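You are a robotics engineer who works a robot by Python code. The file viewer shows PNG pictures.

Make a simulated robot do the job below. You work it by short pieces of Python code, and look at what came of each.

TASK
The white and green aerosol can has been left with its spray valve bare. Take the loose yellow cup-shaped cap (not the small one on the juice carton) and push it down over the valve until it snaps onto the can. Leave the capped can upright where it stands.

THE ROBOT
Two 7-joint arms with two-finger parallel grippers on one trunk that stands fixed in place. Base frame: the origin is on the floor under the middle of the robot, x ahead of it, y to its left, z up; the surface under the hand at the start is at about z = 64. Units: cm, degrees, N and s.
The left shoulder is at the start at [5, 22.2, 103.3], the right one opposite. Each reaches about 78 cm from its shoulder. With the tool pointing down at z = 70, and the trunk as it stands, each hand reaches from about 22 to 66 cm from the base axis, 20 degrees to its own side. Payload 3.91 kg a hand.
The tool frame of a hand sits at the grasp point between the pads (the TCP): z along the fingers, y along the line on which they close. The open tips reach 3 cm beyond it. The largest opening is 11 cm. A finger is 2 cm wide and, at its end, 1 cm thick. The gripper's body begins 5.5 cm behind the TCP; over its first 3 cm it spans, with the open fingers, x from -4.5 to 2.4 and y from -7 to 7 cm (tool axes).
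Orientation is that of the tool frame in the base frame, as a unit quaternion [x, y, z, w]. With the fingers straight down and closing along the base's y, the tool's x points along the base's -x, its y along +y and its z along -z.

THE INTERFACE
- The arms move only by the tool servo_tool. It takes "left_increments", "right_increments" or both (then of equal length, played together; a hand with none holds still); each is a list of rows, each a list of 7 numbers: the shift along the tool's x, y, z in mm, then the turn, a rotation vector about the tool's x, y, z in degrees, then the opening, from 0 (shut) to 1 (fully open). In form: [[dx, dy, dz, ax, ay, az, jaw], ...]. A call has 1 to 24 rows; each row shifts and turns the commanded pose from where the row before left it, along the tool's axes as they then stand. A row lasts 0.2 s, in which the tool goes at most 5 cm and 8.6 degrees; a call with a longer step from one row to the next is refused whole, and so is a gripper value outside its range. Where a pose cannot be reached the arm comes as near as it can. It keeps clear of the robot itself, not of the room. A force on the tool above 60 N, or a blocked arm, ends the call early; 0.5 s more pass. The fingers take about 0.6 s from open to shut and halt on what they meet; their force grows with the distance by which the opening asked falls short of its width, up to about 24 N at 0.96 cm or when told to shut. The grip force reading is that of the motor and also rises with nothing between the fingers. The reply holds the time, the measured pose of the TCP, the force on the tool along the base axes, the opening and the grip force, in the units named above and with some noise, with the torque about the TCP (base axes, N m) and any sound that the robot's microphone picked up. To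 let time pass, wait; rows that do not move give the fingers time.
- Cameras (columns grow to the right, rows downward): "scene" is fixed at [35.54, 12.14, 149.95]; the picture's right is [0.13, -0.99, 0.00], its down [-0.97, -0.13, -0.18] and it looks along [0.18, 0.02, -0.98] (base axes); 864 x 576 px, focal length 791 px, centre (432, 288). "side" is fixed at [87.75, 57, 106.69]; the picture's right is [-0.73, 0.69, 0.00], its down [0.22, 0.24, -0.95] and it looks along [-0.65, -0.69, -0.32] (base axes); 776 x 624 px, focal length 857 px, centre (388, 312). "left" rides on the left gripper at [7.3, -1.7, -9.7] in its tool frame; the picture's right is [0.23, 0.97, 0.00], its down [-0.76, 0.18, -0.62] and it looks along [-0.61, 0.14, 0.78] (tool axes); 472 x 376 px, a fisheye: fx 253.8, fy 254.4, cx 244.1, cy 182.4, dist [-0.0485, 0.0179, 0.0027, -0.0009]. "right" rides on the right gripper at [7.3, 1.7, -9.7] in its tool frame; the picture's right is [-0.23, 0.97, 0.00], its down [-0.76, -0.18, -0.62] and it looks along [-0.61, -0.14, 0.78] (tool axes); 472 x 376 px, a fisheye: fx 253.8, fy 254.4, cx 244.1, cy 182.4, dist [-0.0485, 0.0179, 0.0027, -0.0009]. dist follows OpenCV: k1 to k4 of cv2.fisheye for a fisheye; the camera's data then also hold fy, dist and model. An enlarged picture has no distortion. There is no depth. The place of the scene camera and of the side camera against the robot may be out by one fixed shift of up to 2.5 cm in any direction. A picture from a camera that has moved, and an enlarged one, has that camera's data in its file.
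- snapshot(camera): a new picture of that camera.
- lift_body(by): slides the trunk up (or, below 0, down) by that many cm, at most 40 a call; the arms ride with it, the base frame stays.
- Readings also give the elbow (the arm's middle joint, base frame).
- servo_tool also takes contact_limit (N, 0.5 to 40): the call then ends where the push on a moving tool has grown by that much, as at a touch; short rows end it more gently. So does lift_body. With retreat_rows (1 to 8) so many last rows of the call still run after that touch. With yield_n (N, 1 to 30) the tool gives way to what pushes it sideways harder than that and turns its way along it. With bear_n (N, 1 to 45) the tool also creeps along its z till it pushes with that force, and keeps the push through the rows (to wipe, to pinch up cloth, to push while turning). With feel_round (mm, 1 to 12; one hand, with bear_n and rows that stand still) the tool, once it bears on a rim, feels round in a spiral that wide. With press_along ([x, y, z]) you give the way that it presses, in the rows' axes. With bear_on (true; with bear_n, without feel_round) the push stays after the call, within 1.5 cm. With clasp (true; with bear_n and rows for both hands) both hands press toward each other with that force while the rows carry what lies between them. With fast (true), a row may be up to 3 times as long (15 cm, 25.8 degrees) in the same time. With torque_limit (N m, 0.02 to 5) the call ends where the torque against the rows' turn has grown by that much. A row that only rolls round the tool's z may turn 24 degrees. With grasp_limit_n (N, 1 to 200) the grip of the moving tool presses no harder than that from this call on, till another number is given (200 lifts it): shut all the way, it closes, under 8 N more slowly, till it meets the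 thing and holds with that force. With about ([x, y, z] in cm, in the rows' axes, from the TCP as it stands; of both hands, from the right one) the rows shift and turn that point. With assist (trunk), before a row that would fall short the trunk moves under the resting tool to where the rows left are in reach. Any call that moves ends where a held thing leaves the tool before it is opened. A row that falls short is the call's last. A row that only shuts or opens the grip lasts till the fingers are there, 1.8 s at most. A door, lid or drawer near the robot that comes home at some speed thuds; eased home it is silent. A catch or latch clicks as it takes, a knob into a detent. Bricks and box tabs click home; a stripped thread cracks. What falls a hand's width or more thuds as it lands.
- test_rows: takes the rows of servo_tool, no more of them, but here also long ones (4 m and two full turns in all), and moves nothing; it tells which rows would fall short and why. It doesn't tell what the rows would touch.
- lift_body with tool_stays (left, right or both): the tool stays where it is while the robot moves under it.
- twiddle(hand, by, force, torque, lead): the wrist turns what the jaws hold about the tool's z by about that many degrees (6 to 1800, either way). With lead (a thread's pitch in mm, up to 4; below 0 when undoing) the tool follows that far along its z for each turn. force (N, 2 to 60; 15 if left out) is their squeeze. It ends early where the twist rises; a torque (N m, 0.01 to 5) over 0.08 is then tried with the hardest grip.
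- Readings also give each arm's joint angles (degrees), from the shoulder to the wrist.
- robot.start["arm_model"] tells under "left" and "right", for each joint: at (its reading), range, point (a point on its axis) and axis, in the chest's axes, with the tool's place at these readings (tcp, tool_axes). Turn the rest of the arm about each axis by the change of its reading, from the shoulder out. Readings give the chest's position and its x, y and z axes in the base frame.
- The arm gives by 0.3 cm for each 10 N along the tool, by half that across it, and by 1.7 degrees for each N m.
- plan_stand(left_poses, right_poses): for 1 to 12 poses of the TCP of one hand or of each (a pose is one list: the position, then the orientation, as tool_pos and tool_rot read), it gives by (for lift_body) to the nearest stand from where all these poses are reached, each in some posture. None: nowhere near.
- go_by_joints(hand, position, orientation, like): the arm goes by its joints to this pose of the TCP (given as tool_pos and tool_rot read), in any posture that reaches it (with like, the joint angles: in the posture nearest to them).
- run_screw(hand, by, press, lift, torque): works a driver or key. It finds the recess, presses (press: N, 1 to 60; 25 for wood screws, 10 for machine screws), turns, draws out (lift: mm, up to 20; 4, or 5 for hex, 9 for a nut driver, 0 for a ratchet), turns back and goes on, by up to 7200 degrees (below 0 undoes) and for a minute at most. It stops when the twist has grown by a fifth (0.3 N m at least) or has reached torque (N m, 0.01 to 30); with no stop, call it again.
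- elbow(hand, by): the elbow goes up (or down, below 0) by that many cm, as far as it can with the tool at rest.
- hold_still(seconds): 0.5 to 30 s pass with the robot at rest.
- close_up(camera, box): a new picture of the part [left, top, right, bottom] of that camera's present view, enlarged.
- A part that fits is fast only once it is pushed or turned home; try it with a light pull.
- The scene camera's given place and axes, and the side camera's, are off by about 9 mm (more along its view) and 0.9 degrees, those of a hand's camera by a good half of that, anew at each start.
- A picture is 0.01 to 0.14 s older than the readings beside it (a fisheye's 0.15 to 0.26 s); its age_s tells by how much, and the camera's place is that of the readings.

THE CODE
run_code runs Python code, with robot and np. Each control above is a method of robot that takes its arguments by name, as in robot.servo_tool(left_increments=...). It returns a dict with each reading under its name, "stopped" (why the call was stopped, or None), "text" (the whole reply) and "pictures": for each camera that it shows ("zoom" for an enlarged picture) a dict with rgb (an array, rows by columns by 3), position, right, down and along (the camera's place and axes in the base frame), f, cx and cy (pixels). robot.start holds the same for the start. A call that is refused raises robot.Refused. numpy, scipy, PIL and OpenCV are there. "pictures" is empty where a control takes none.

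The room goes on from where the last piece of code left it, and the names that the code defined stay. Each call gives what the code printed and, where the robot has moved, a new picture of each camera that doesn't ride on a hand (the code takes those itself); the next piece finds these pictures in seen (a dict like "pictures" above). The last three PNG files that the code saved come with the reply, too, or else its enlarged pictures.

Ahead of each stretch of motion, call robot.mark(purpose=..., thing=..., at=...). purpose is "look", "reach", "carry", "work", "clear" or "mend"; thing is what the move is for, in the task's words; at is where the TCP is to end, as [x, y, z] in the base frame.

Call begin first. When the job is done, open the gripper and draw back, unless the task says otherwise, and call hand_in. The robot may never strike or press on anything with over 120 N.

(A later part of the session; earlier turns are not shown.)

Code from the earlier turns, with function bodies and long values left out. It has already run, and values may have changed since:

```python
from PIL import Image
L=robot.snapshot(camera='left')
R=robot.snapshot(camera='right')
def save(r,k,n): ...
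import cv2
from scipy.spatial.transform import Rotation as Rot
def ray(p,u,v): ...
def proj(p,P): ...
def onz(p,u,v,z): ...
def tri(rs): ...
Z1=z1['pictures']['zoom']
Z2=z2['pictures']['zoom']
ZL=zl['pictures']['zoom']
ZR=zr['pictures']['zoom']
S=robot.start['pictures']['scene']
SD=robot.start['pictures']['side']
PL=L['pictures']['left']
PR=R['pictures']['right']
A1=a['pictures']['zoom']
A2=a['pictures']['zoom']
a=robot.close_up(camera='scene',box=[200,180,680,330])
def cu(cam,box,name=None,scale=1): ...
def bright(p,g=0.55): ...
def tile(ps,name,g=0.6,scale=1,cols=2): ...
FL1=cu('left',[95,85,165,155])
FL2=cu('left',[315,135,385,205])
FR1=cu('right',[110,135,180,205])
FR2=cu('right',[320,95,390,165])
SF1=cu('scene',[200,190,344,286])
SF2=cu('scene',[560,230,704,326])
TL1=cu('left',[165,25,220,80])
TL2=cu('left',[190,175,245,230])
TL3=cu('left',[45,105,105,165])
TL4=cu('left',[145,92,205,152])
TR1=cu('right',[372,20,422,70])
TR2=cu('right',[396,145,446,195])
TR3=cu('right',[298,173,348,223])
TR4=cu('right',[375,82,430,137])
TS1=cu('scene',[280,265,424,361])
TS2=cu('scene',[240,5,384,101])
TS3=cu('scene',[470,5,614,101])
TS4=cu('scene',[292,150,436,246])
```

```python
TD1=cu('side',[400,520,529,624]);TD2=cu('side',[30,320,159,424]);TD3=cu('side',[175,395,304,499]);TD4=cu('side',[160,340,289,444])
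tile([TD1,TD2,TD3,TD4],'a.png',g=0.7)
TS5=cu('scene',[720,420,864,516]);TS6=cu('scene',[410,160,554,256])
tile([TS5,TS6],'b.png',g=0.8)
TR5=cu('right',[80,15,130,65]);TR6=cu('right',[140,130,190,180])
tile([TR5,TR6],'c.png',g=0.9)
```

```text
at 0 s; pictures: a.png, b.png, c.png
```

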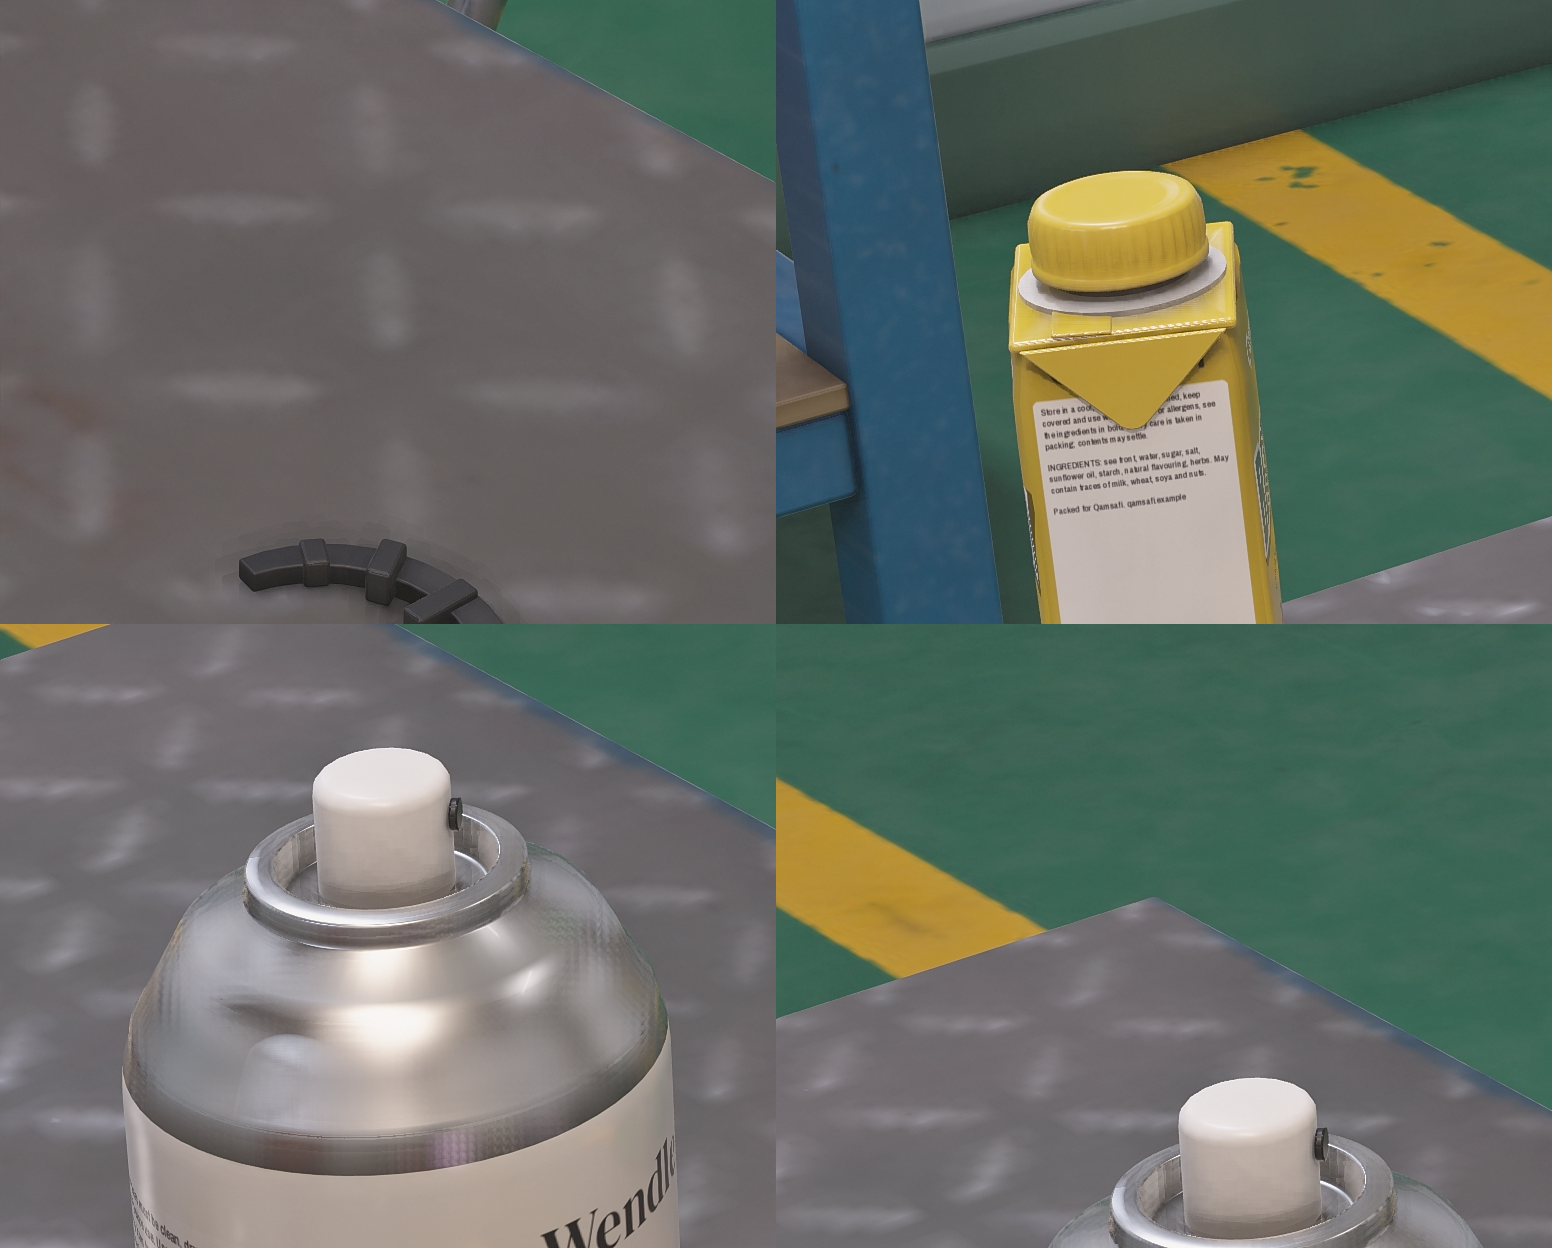

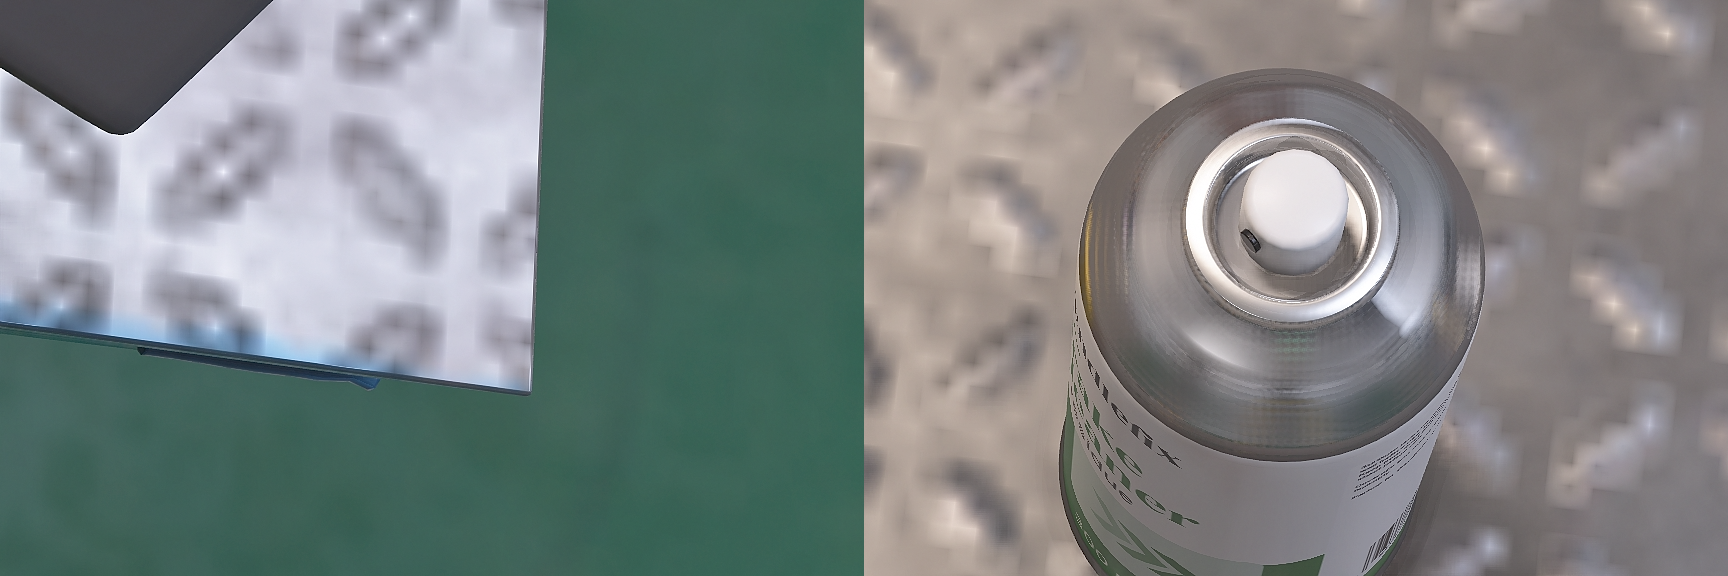

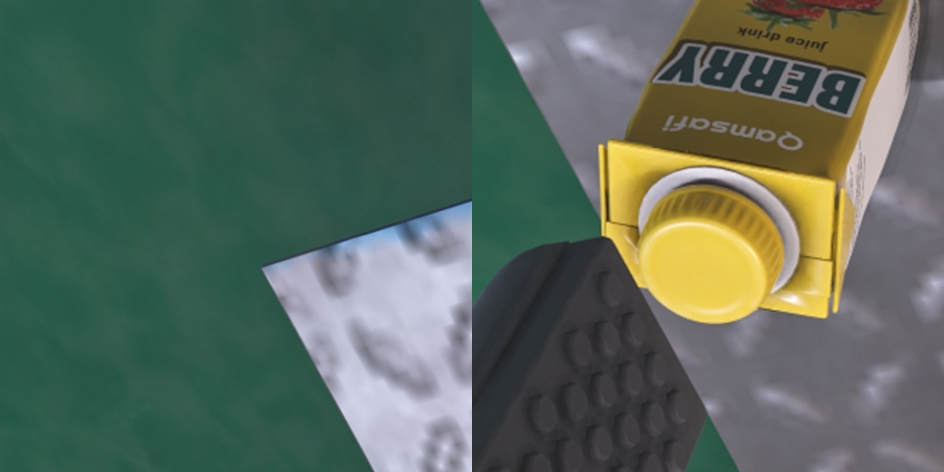

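```python
from scipy.optimize import least_squares
def pose(r,h): return np.array(r[h+'_tool_pos'],float),Rot.from_quat(r[h+'_tool_rot']).as_matrix()
def corr(p,c):
    # c: 6 params in the camera's own axes (shift cm, rot deg)
    M=np.stack([p['right'],p['down'],p['along']],1).astype(float)
    M2=M@Rot.from_rotvec(np.radians(c[3:])).as_matrix()
    q=dict(p);q['position']=p['position']+M@c[:3];q['right'],q['down'],q['along']=M2.T
    return q
pl,Rl=pose(robot.start,'left');pr,Rr=pose(robot.start,'right')
def tl(x,y): return ('L',x,y)
def tr(x,y): return ('R',x,y)
known=[('left',FL1,tl(1,-1),353,206),('left',FL1,tl(-1,-1),358,370),('left',FL2,tl(1,1),178,134),('left',FL2,tl(-1,1),94,284),
('right',FR1,tr(1,-1),294,153),('right',FR1,tr(-1,-1),370,293),('right',FR2,tr(1,1),107,193),('right',FR2,tr(-1,1),104,350),
('scene',SF1,tl(1,-1),420,471),('scene',SF2,tr(1,1),312,471),
('side',A1,tr(-1,-1),200,453),('side',A1,tr(1,-1),268,444),('side',A1,tr(-1,1),464,521),
('side',A2,tl(-1,-1),108,411),('side',A2,tl(1,-1),157,398),('side',A2,tl(-1,1),537,529)]
feat={
'clipA':[('left',TL1,163,219),('right',TR1,143,280),('scene',TS1,512,299),('side',TD1,246,565)],
'clipB':[('left',TL1,285,348),('right',TR1,225,330),('scene',TS1,358,161)],
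'nut':[('left',TL2,233,231),('right',TR2,214,236),('scene',TS2,391,266)],
'spot':[('left',TL2,225,295),('right',TR2,181,291),('scene',TS2,414,119)],
'washer':[('right',TR3,222,232),('scene',TS3,401,284)],
'corner':[('right',TR5,262,268),('scene',TS5,530,391),('side',TD4,378,273)],
'juice':[('right',TR6,230,270),('side',TD2,336,198)],
'button':[('left',TL3,231,295),('scene',TS6,432,199),('side',TD3,381,151)],
'nozzle':[('left',TL3,263,270),('scene',TS6,385,242),('side',TD3,458,189)],
'captop':[('left',TL4,243,305),('right',TR4,243,280),('scene',TS4,421,251)],
}
cams=['scene','side','left','right'];names=list(feat)
X0=np.array([tri([ray(p,u,v) for _,p,u,v in feat[n]])[0] for n in names])
def unpack(x): return {c:x[6*i:6*i+6] for i,c in enumerate(cams)},x[24:27],x[27:30],x[30:].reshape(-1,3)
def res(x):
    C,sh,fg,X=unpack(x);r=[]
    for c,p,(h,sx,sy),u,v in known:
        P0,R0=(pl,Rl) if h=='L' else (pr,Rr)
        P=P0+R0@np.array([sx*fg[0],sy*fg[1],fg[2]])
        q=corr(p,C[c]);d=np.linalg.norm(P-q['position'])
        r+=list((proj(q,P)[0]-[u,v])/p['f']*d/(0.03 if c in('left','right') else 0.07))
    for n,P in zip(names,X):
        for c,p,u,v in feat[n]:
            q=corr(p,C[c]);d=np.linalg.norm(P-q['position'])
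            r+=list((proj(q,P)[0]-[u,v])/p['f']*d/(0.05 if n not in('captop','juice') else 0.1))
    for c,p in (('scene',S),('side',SD)):
        M=np.stack([p['right'],p['down'],p['along']],1)
        r+=list((C[c][:3]-M.T@sh)/[0.5,0.5,0.9]);r+=list(C[c][3:]/0.55)
    r+=list(sh/1.3)
    for c in('left','right'): r+=list(C[c][:3]/0.3);r+=list(C[c][3:]/0.3)
    r+=list((fg-[1,5.5,3])/[0.05,0.05,0.08])
    r.append((X[names.index('spot')][2]-X[names.index('corner')][2])/0.1)
    return np.array(r)
x0=np.r_[np.zeros(27),1,5.5,3,X0.ravel()]
sol=least_squares(res,x0);C,sh,fg,X=unpack(sol.x)
np.set_printoptions(precision=2,suppress=True,linewidth=150)
print(sol.cost,C,sh,fg)
cov=np.linalg.inv(sol.jac.T@sol.jac);sd=np.sqrt(np.diag(cov))[30:].reshape(-1,3)
for n,P,s in zip(names,X,sd):print(n,P,s)
print(sol.fun)
```

```text
18.962744874236023 {'scene': array([-0.64,  1.17,  1.3 ,  0.34,  0.19,  0.  ]), 'side': array([ 1.52, -0.15,  0.44,  0.03, -0.17, -0.12]), 'left': array([ 0.08,  0.09,  1.23,  0.15, -0.07, -0.15]), 'right': array([ 0.04, -0.13,  0.03, -0.2 ,  0.08, -0.19])} [-1.21  0.54 -0.33] [0.97 5.59 2.93]
clipA [46.74 21.2  64.35] [0.08 0.06 0.12]
clipB [48.88 24.31 64.35] [0.09 0.07 0.14]
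nut [76.14 32.41 64.86] [0.16 0.09 0.18]
spot [79.64 32.65 64.05] [0.17 0.09 0.18]
washer [79.55  6.09 64.29] [0.19 0.09 0.22]
corner [ 35.08 -26.92  64.09] [0.1  0.16 0.17]
juice [ 55.03 -18.53  76.17] [0.09 0.12 0.14]
button [56.83 10.78 80.12] [0.06 0.05 0.1 ]
nozzle [56.21 11.4  79.63] [0.06 0.05 0.1 ]
captop [58.85 22.94 68.87] [0.11 0.08 0.17]
[ 0.06  0.39  0.13  0.78  0.14 -0.27 -0.38 -0.73 -0.26  0.12  0.59  0.36 -0.13  0.06 -0.26 -0.97 -0.41  0.16 -0.26 -0.15 -0.3  -0.17  0.16 -0.45
  0.31 -0.29 -0.92  0.58  0.13 -0.37  0.08  0.13  0.04 -0.49  0.17  0.69 -0.03  0.4   0.14  0.06  0.01  0.3  -0.01 -0.12  0.11  0.18 -0.06  0.33
 -0.03 -0.3   0.04 -0.05 -0.3  -0.23  0.28 -0.02  0.09 -0.23  0.13 -0.15  0.17 -0.09 -0.31 -0.13 -0.33 -0.2  -0.28  0.3  -0.14  0.39  0.33  0.23
  0.15 -0.22  0.31 -0.43  0.25 -0.15  0.01 -0.05  0.11 -0.18  0.16  0.02  0.38  0.31 -0.01  0.74  0.09  1.29  0.11 -0.    1.31  0.63  0.35  0.01
  0.54 -0.64 -0.08  0.05 -0.31 -0.21 -0.93  0.42 -0.25  0.25  0.3   4.12  0.49 -0.23 -0.51  0.12 -0.42  0.11 -0.67  0.26 -0.63 -0.53  1.72 -0.92
 -0.41]
at 0 s; pictures: none, as the robot has not moved
```

```python
import inspect
def res2(x):
    r=res(x)
    n=len(r)
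    # looser along-view prior for hand cameras
    r[n-4-12+2]*=0.4;r[n-4-6+2]*=0.4
    return r
sol=least_squares(res2,sol.x);C,sh,fg,X=unpack(sol.x)
print(sol.cost,C,sh,fg)
for n,P in zip(names,X):print(n,P)
def circ(c,r,z,n=180):
    t=np.linspace(0,2*np.pi,n,endpoint=False);return np.stack([c[0]+r*np.cos(t),c[1]+r*np.sin(t),np.full(n,z)],1)
def ymask(p):
    hsv=cv2.cvtColor(p['rgb'],cv2.COLOR_RGB2HSV)
    m=((hsv[...,0]>17)&(hsv[...,0]<35)&(hsv[...,1]>120)).astype(np.uint8)
    m=cv2.morphologyEx(m,cv2.MORPH_OPEN,np.ones((5,5),np.uint8))
    cs,_=cv2.findContours(m,cv2.RETR_EXTERNAL,cv2.CHAIN_APPROX_NONE)
    c=max(cs,key=cv2.contourArea);return cv2.convexHull(c)[:,0].astype(float)
ang=np.linspace(0,2*np.pi,48,endpoint=False);D=np.stack([np.cos(ang),np.sin(ang)])
def capmodel(x):
    cx,cy,z0,z1,r0,r1=x;f=0.25
    return np.vstack([circ((cx,cy),r0,z0)]+[circ((cx,cy),r1-f+f*np.cos(a),z1-f+f*np.sin(a)) for a in np.linspace(0,np.pi/2,4)])
views=[('left',TL4),('right',TR4),('scene',TS4)]
H=[ymask(p) for _,p in views]
def rc(x):
    return np.concatenate([((proj(corr(p,C[c]),capmodel(x))@D).max(0)-(h@D).max(0)-0.5) for (c,p),h in zip(views,H)])
s=least_squares(rc,[58.85,22.94,64.1,68.9,3.2,3.2],loss='soft_l1');print(s.x,np.std(s.fun));capx=s.x
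def draw(p,c,sets,g=0.8):
    im=bright(p,g).copy();q=corr(p,C[c])
    for P in sets:
        for u,v in proj(q,P):
            if abs(u)<3000 and abs(v)<3000: cv2.circle(im,(int(round(u)),int(round(v))),1,(255,0,0),-1)
    return im
ims=[draw(p,c,[circ(capx,capx[4],capx[2],60),circ(capx,capx[5],capx[3]-.25,60)]) for c,p in views]
Image.fromarray(np.hstack([ims[0],ims[1],ims[2][50:522,200:672]])).save('a.png')
# label top edge of the can
lab=[('side',TD3,[(123,450),(160,500),(230,532),(380,551),(480,542),(580,508),(640,468),(668,425)]),
('scene',TS6,[(222,320),(258,385),(330,443),(420,462),(500,447),(570,400),(604,350)]),
('left',TL3,[(218,131),(255,125),(300,134),(350,161),(395,202),(420,240)])]
def dcirc(c,p,pts,cc,r,z):
    q=corr(p,C[c]);uv=proj(q,circ(cc,r,z,2000))
    return [np.min(np.linalg.norm(uv-pt,axis=1))/p['f']*np.linalg.norm(q['position']-[cc[0],cc[1],z]) for pt in pts]
def rl(x):
    r=[]
    for c,p,pts in lab:
        q=corr(p,C[c])
        for u,v in pts: r.append(np.linalg.norm(onz(q,u,v,x[2])[:2]-x[:2])-x[3])
    return np.array(r)
s=least_squares(rl,[56.83,10.78,76,3.25]);print(s.x,s.fun);canx=s.x
sets=[circ(canx,canx[3],canx[2],90),circ(canx,canx[3],64.1,90),circ(canx,1.6,78.9,60),circ(canx,0.75,80.1,30)]
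Image.fromarray(np.hstack([draw(TD3,'side',sets)[:576],draw(TS6,'scene',sets)])).save('b.png')
Image.fromarray(np.hstack([draw(TL3,'left',sets),draw(FR2,'right',sets),draw(FL1,'left',sets)])).save('c.png')
```

```text
11.413167489474109 {'scene': array([-0.66,  1.15,  1.38,  0.33,  0.21,  0.01]), 'side': array([ 1.52, -0.1 ,  0.45,  0.01, -0.17, -0.11]), 'left': array([ 0.08,  0.06,  1.31,  0.17, -0.1 , -0.16]), 'right': array([ 0.04, -0.16,  0.1 , -0.18,  0.07, -0.19])} [-1.19  0.56 -0.37] [0.97 5.58 2.98]
clipA [46.74 21.2  64.29]
clipB [48.89 24.3  64.28]
nut [76.13 32.39 64.79]
spot [79.63 32.63 63.98]
washer [79.55  6.08 64.21]
corner [ 35.08 -26.93  64.02]
juice [ 55.03 -18.53  76.11]
button [56.83 10.79 80.05]
nozzle [56.21 11.4  79.57]
captop [58.85 22.93 68.8 ]
[59.02 22.97 63.95 68.48  3.21  3.18] 1.8404051998903557
[56.83 10.78 76.6   3.19] [ 0.02 -0.03 -0.07 -0.    0.1   0.12  0.11  0.07  0.04  0.02  0.03  0.    0.01  0.01  0.01  0.03  0.01 -0.03 -0.13 -0.17 -0.15]
at 0 s; pictures: a.png, b.png, c.png
```

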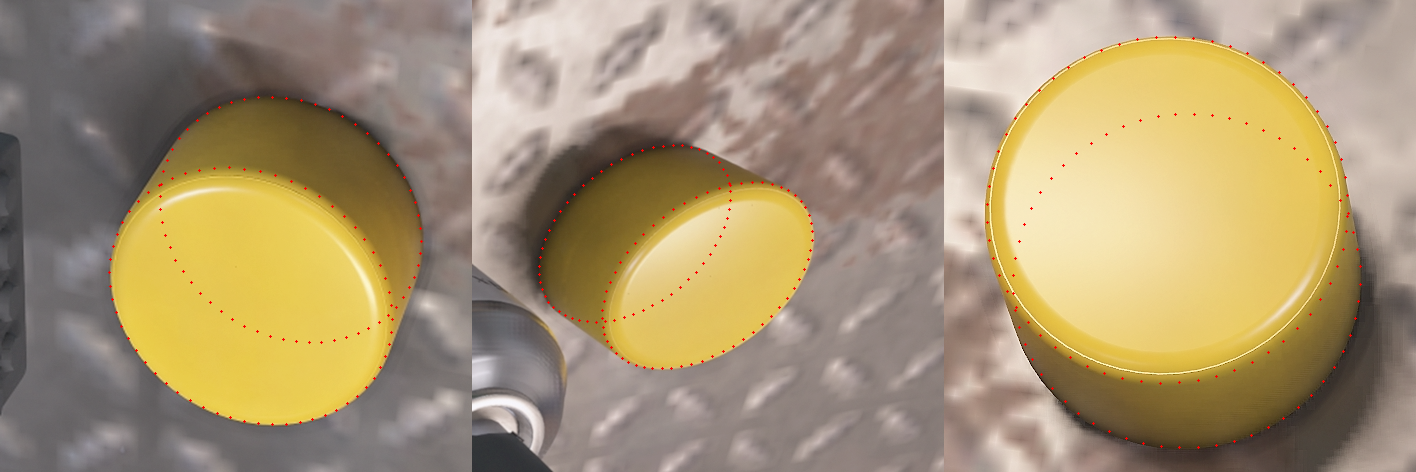

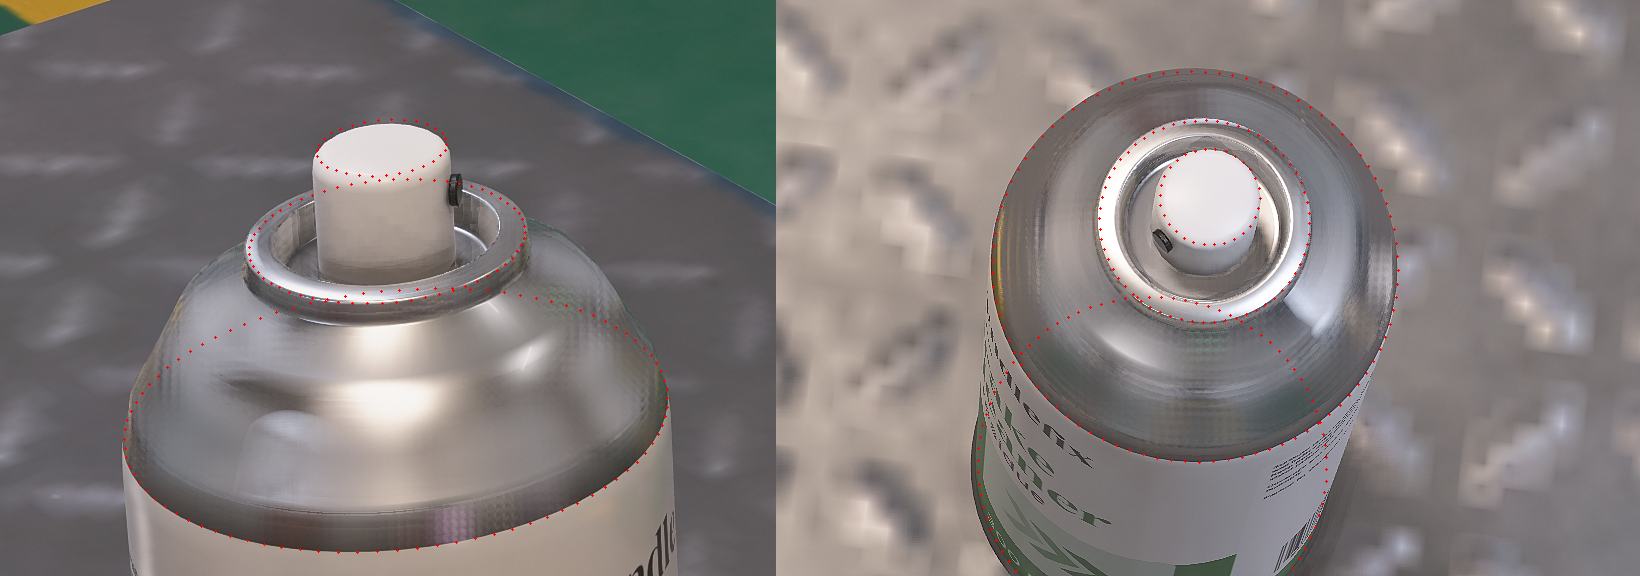

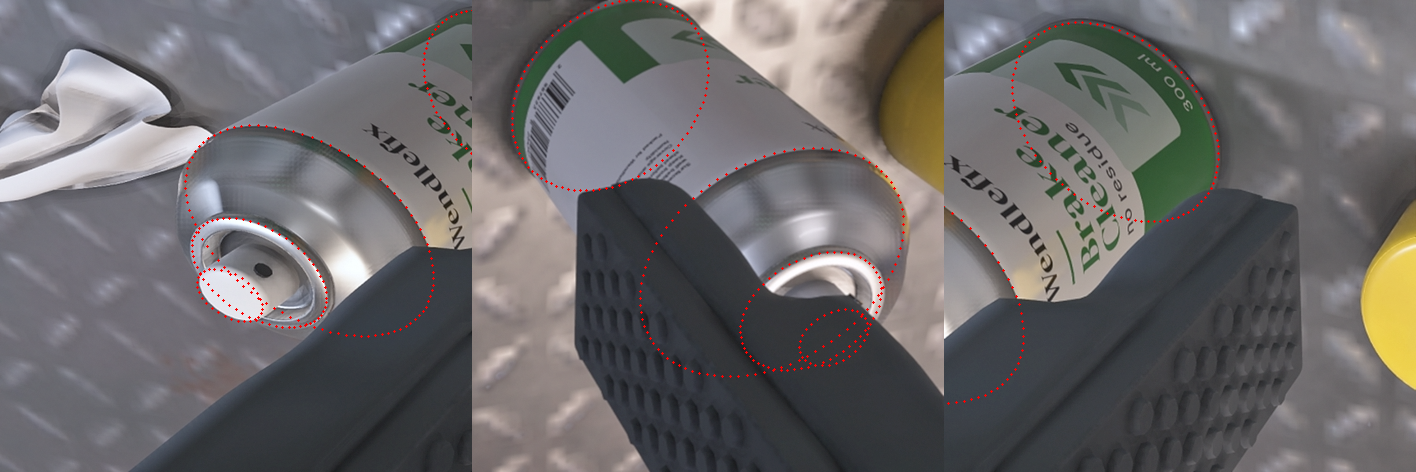

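```python
Rdown=np.diag([-1.,1,-1])
def rows_from(p0,R0,P,Rs,jaws):
    rows=[];p=np.array(p0,float);Rc=R0.copy()
    for q,Rq,j in zip(P,Rs,jaws):
        d=Rc.T@(np.array(q)-p)*10;a=np.degrees(Rot.from_matrix(Rc.T@Rq).as_rotvec())
        rows.append([float(v) for v in (*d,*a,j)]);p=np.array(q,float);Rc=Rq
    return rows
def bez(ctrl,n,ease=True):
    ctrl=np.array(ctrl,float);t=np.linspace(0,1,400);k=len(ctrl)-1
    from math import comb
    B=sum(comb(k,i)*(t**i*(1-t)**(k-i))[:,None]*ctrl[i] for i in range(k+1))
    s=np.r_[0,np.cumsum(np.linalg.norm(np.diff(B,axis=0),axis=1))];s/=s[-1]
    u=np.arange(1,n+1)/n
    if ease: u=u*u*(3-2*u)
    return np.stack([np.interp(u,s,B[:,i]) for i in range(3)],1)
G=np.array([59.0,22.97,68.0])
P=bez([pl,[53,26.5,88],[59,22.97,82],G],14)
rows=rows_from(pl,Rl,P,[Rdown]*14,np.linspace(1,0.82,14))
print(P)
extra=[[59,22.97,84],[58,18,86],[56.83,10.78,85.5],[56.83,10.78,80],[56.83,10.78,90]]
t=robot.test_rows(left_increments=rows+rows_from(G,Rdown,extra,[Rdown]*5,[0.8]*5));print(t['text'])
```

```text
[[46.52 31.23 94.42]
 [47.35 30.64 93.59]
 [48.62 29.73 92.31]
 [50.22 28.62 90.62]
 [52.03 27.4  88.56]
 [53.87 26.18 86.12]
 [55.56 25.09 83.35]
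 [56.94 24.23 80.34]
 [57.92 23.62 77.27]
 [58.53 23.25 74.35]
 [58.84 23.06 71.8 ]
 [58.97 22.99 69.78]
 [59.   22.97 68.47]
 [59.   22.97 68.  ]]
every row is in reach
at 0 s; pictures: scene, side
```

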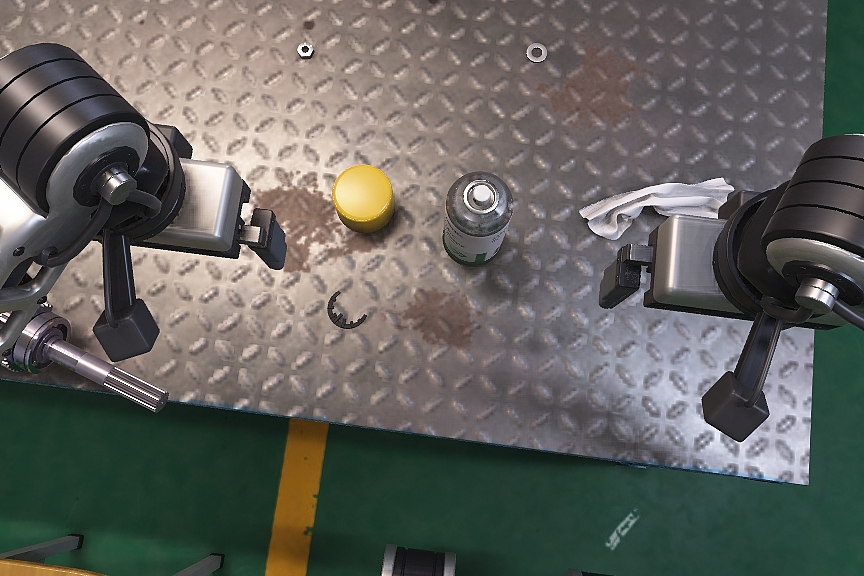

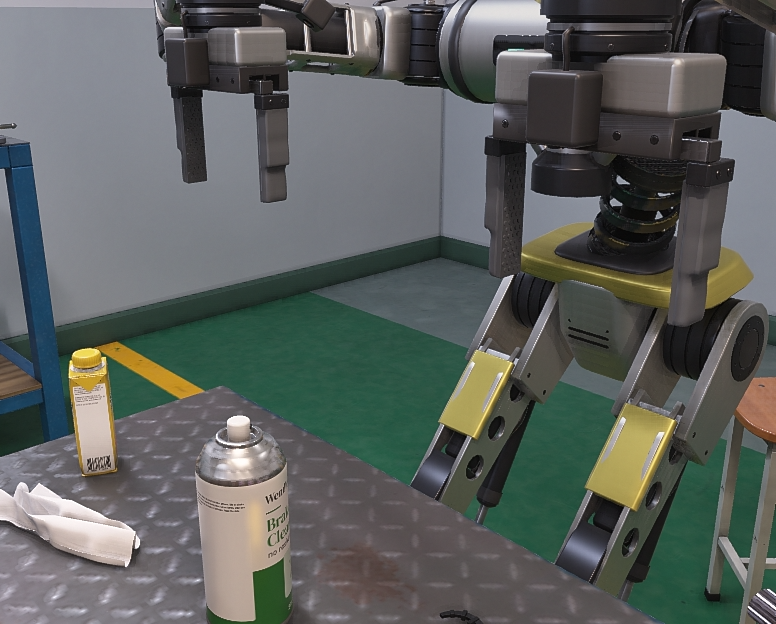

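```python
robot.mark(purpose='reach',thing='loose yellow cup-shaped cap',at=G.tolist())
r=robot.servo_tool(left_increments=rows);print(r['text'])
g1=robot.snapshot(camera='left')['pictures']['left']
GZ=cu('left',[110,50,390,330])
im=draw(GZ,'left',[circ(capx,capx[4],capx[2],60),circ(capx,capx[5],capx[3]-.25,60)])
im2=draw(g1,'left',[circ(capx,capx[4],capx[2],40),circ(canx,canx[3],64.1,40),circ(canx,canx[3],canx[2],40)])
Image.fromarray(np.vstack([im,im2])).resize((708,1272)).save('a.png')
```

```text
time_s: 3.1
left_tool_pos: [59.04, 22.83, 68.03]
left_tool_rot: [0.0, 1.0, 0.001, 0.001]
left_contact_force: [-0.1, -0.2, 0.1]
left_moment: [-0.04, -0.01, 0.01]
left_grip_width: 8.98
left_grasp_force: 0.1
left_joint angles: [69.8, 19.5, -81.3, 38.9, -103.6, 76.2, -160.5]
left_elbow: [32.16, 30.42, 94.49]
right_tool_pos: [46.35, -4.62, 95.77]
right_tool_rot: [0.0, 1.0, 0.0, -0.001]
right_contact_force: [-0.3, -0.5, -0.3]
right_moment: [0.01, 0.03, 0.02]
right_grip_width: 10.99
right_grasp_force: 0.1
right_joint angles: [93.4, 17.4, -74.1, 84.1, -88.4, 107.1, -112.5]
right_elbow: [33.77, -29.07, 106.07]
left joints allow a turn about the tool's z of: [10.0, -330.0]
trunk travel left (down, up): [-27.5, 20.7]
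chest position: [-0.03, -0.0, 103.79]
chest axes: [[1.0, 0.0, 0.0], [0.0, 1.0, 0.0], [0.0, 0.0, 1.0]]
at 3 s; pictures: scene, side, a.png
```

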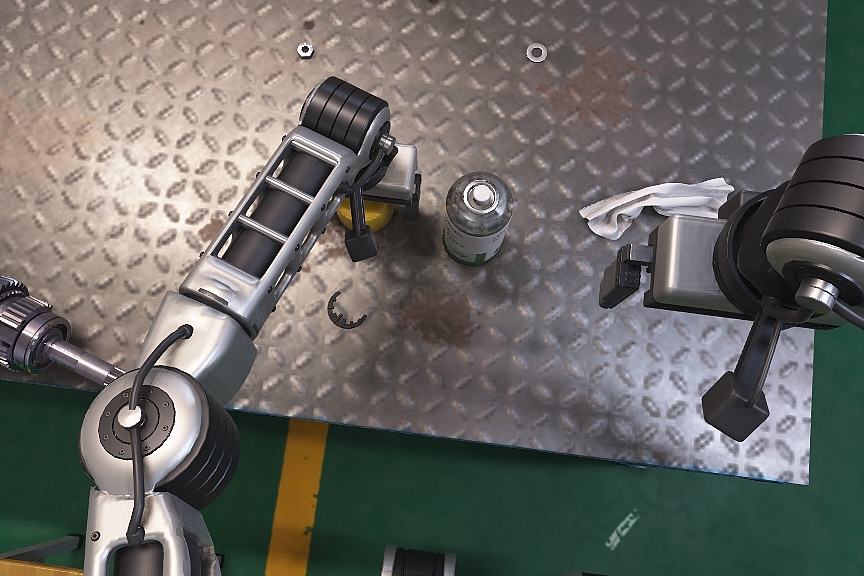

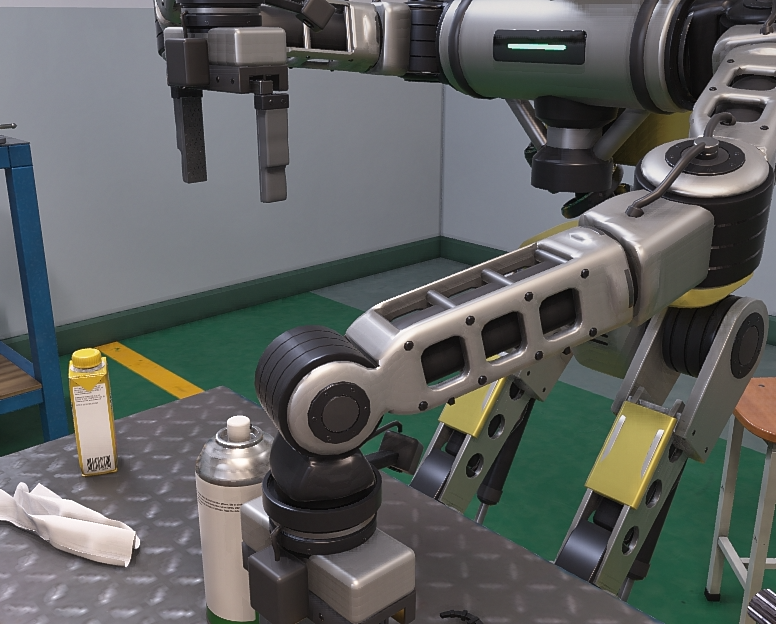

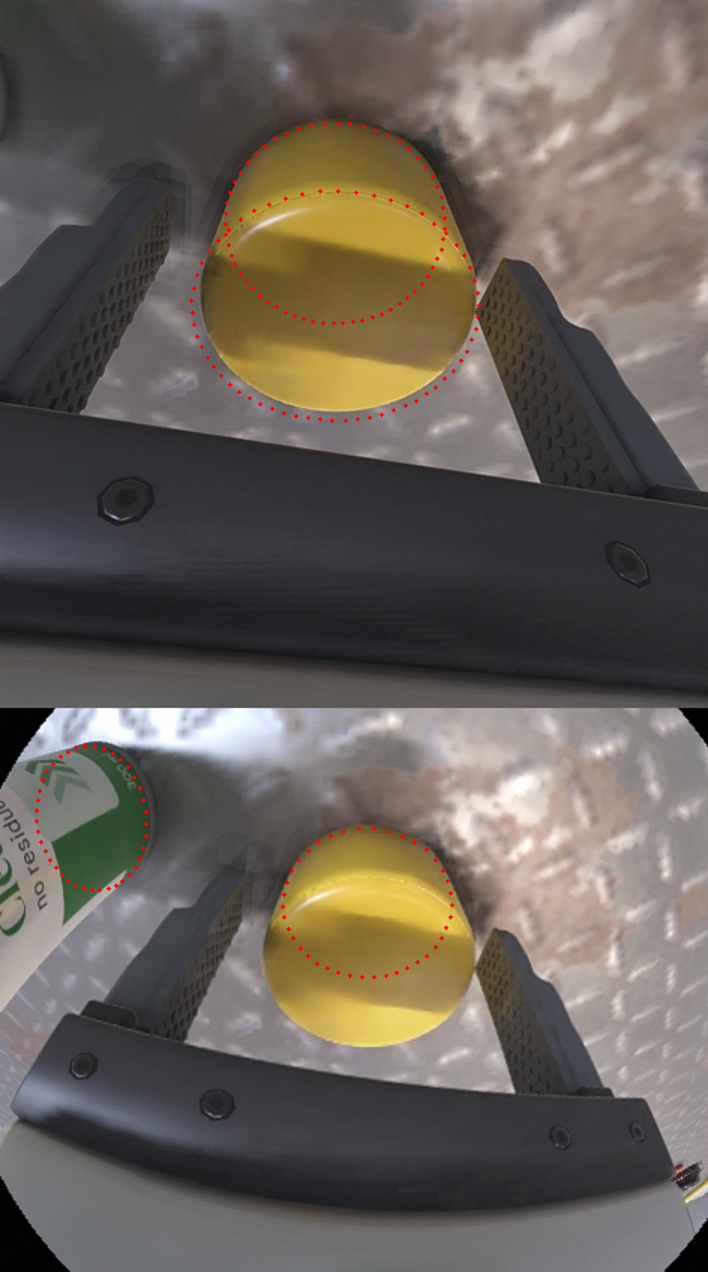

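```python
r=robot.servo_tool(left_increments=[[0,0,0,0,0,0,0]]);print(r['text'])
GZ2=cu('left',[110,50,390,330])
RZ=cu('right',[355,62,450,157])
pg,Rg=pose(r,'left')
def fingers(p,R,w):
    return [np.array([p+R@np.array([sx*0.97,sy*w/2,z]) for z in np.linspace(-3,3,13)]) for sx in(-1,1) for sy in(-1,1)]
sets=[circ(capx,capx[4],capx[2],60),circ(capx,capx[5],capx[3]-.25,60)]+fingers(pg,Rg,6.4)
Image.fromarray(np.hstack([draw(GZ2,'left',sets,.6),draw(RZ,'right',sets,.6)])).resize((1652,826)).save('a.png')
```

```text
time_s: 4.2
left_tool_pos: [58.96, 22.9, 68.1]
left_tool_rot: [0.001, 1.0, 0.001, 0.001]
left_contact_force: [-1.0, 0.1, -0.1]
left_mean force: [-0.25, -0.11, 0.17]
left_moment: [-0.01, -0.01, 0.02]
left_grip_width: 6.53
left_grasp_force: 24.2
left_joint angles: [69.8, 19.6, -81.4, 39.1, -103.6, 76.3, -160.4]
left_elbow: [31.93, 30.07, 94.02]
right_tool_pos: [46.35, -4.62, 95.77]
right_tool_rot: [0.0, 1.0, 0.0, -0.001]
right_contact_force: [0.4, 0.1, -0.4]
right_mean force: [0.03, -0.21, 0.11]
right_moment: [0.03, 0.02, 0.03]
right_grip_width: 10.99
right_grasp_force: 0.0
right_joint angles: [93.4, 17.4, -74.1, 84.1, -88.4, 107.1, -112.5]
right_elbow: [33.77, -29.07, 106.07]
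left joints allow a turn about the tool's z of: [10.0, -340.0]
trunk travel left (down, up): [-28.0, 20.2]
chest position: [-0.03, -0.0, 103.79]
chest axes: [[1.0, 0.0, 0.0], [0.0, 1.0, 0.0], [0.0, 0.0, 1.0]]
at 4 s; pictures: scene, side, a.png
```

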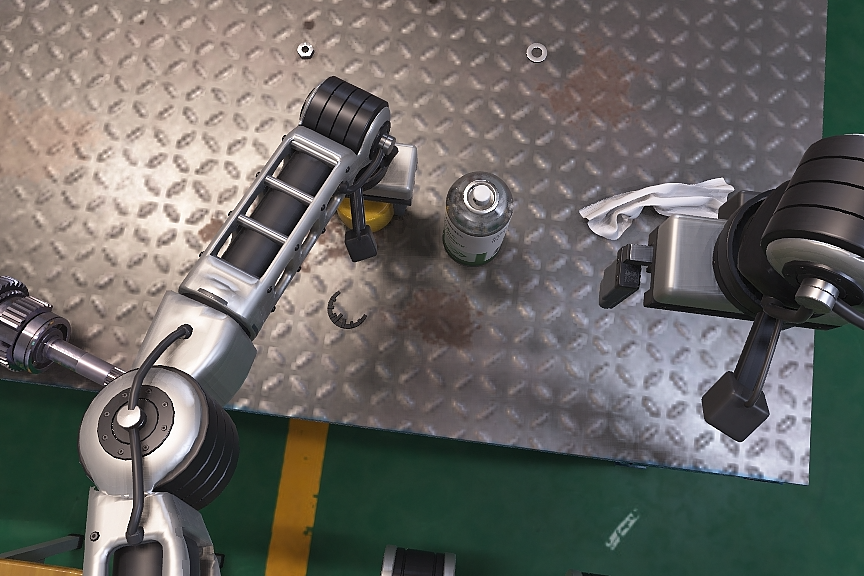

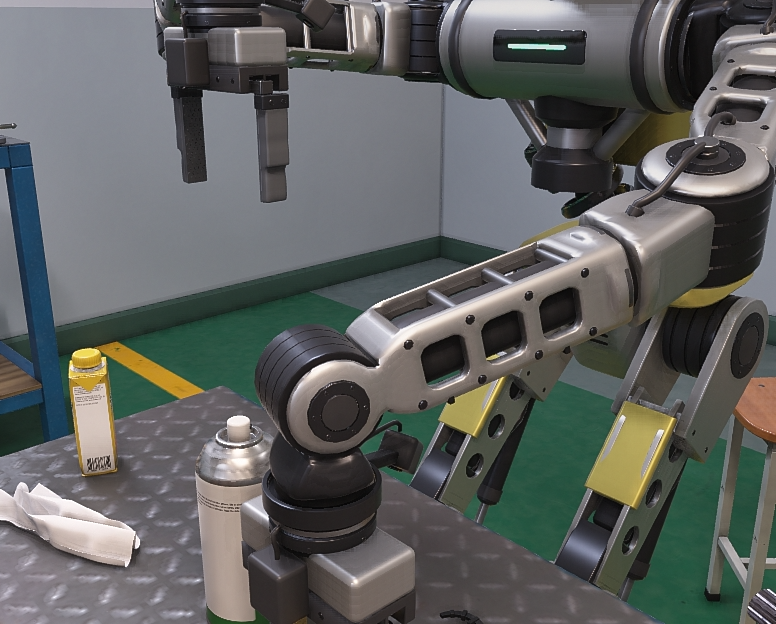

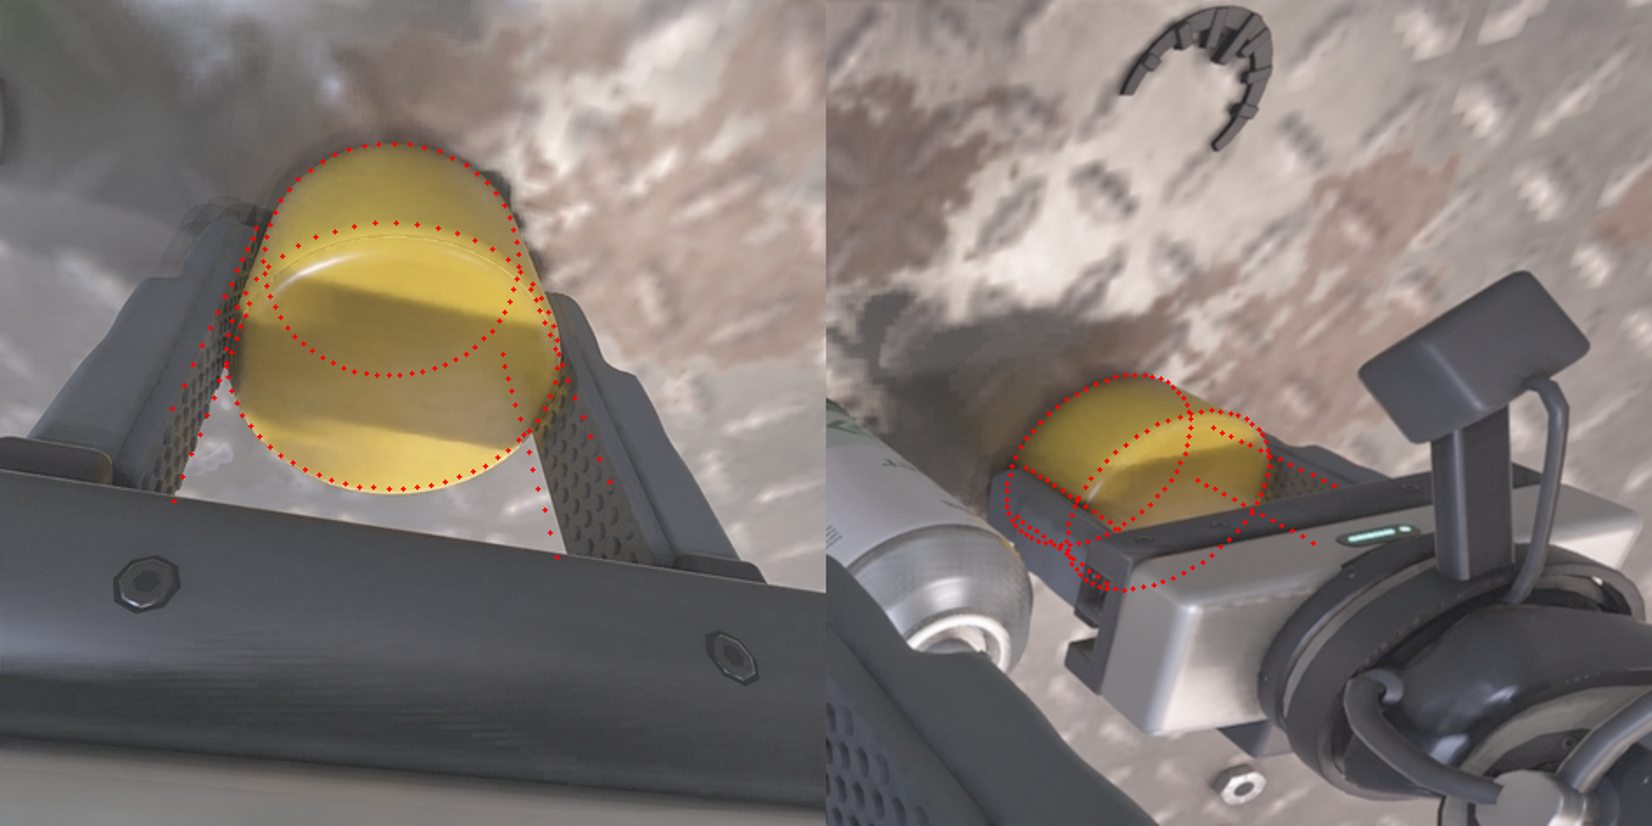

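```python
Hov=np.array([56.83,10.78,85.0])
p0=np.array([59.0,22.9,68.05])
P=bez([p0,[59,23,82],[59,23,90],[56.83,10.78,89.5],Hov],14)
def clear(p):
    # lowest gap between hand/cap profile and can profile in the radial plane
    d=np.hypot(p[0]-56.83,p[1]-10.78)
    hand=[(3.2,-4.15),(4.4,-3),(4.9,-1),(7,5.5)]
    can=[(3.2,76.9),(2.6,78),(1.65,78.9),(0.8,80.1)]
    return min(np.hypot(max(d-a-b,0),max(p[2]+dz-z,0)) for a,dz in hand for b,z in can)
for p in P: print(p,round(clear(p),1))
rows=rows_from(p0,Rdown,P,[Rdown]*14,[0]*14)
t=robot.test_rows(left_increments=rows);print(t['text'])
if 'every row' in t['text'] and min(clear(p) for p in P)>0.6:
    robot.mark(purpose='carry',thing='loose yellow cup-shaped cap',at=Hov.tolist())
    r=robot.servo_tool(left_increments=rows);print(r['text'])
    HS=cu('side',[150,300,330,500],'a.png');HL=cu('left',[110,20,390,300]);HR=cu('right',[340,90,440,190])
    tile([HL,HR],'b.png',g=.7,scale=1.5)
```

```text
[59.   22.9  68.48] 2.1
[59.   22.91 69.68] 2.1
[59.   22.91 71.52] 2.1
[58.99 22.87 73.87] 3.0
[58.96 22.73 76.61] 4.0
[58.89 22.36 79.58] 4.0
[58.75 21.55 82.59] 4.2
[58.48 20.04 85.29] 4.7
[58.07 17.75 87.15] 4.2
[57.61 15.15 87.81] 3.6
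[57.2  12.87 87.46] 3.2
[56.93 11.36 86.48] 2.2
[56.84 10.82 85.43] 1.2
[56.83 10.78 85.  ] 0.8
every row is in reach
time_s: 7.2
left_tool_pos: [56.72, 10.7, 84.89]
left_tool_rot: [0.001, 1.0, 0.001, 0.001]
left_contact_force: [0.0, -0.7, 0.1]
left_moment: [-0.01, 0.03, 0.03]
left_grip_width: 6.53
left_grasp_force: 24.2
left_joint angles: [84.9, 15.8, -79.4, 58.8, -99.2, 95.2, -138.0]
left_elbow: [34.13, 28.6, 101.41]
right_tool_pos: [46.35, -4.61, 95.77]
right_tool_rot: [0.0, 1.0, 0.0, -0.001]
right_contact_force: [-0.3, 0.5, -0.4]
right_moment: [0.03, -0.01, 0.02]
right_grip_width: 10.99
right_grasp_force: 0.1
right_joint angles: [93.5, 17.4, -74.1, 84.1, -88.4, 107.1, -112.5]
right_elbow: [33.77, -29.07, 106.07]
left joints allow a turn about the tool's z of: [30.0, -320.0]
trunk travel left (down, up): [-28.0, 20.2]
chest position: [-0.03, -0.0, 103.79]
chest axes: [[1.0, 0.0, -0.0001], [0.0, 1.0, 0.0], [0.0001, 0.0, 1.0]]
at 7 s; pictures: scene, side, a.png, b.png
```

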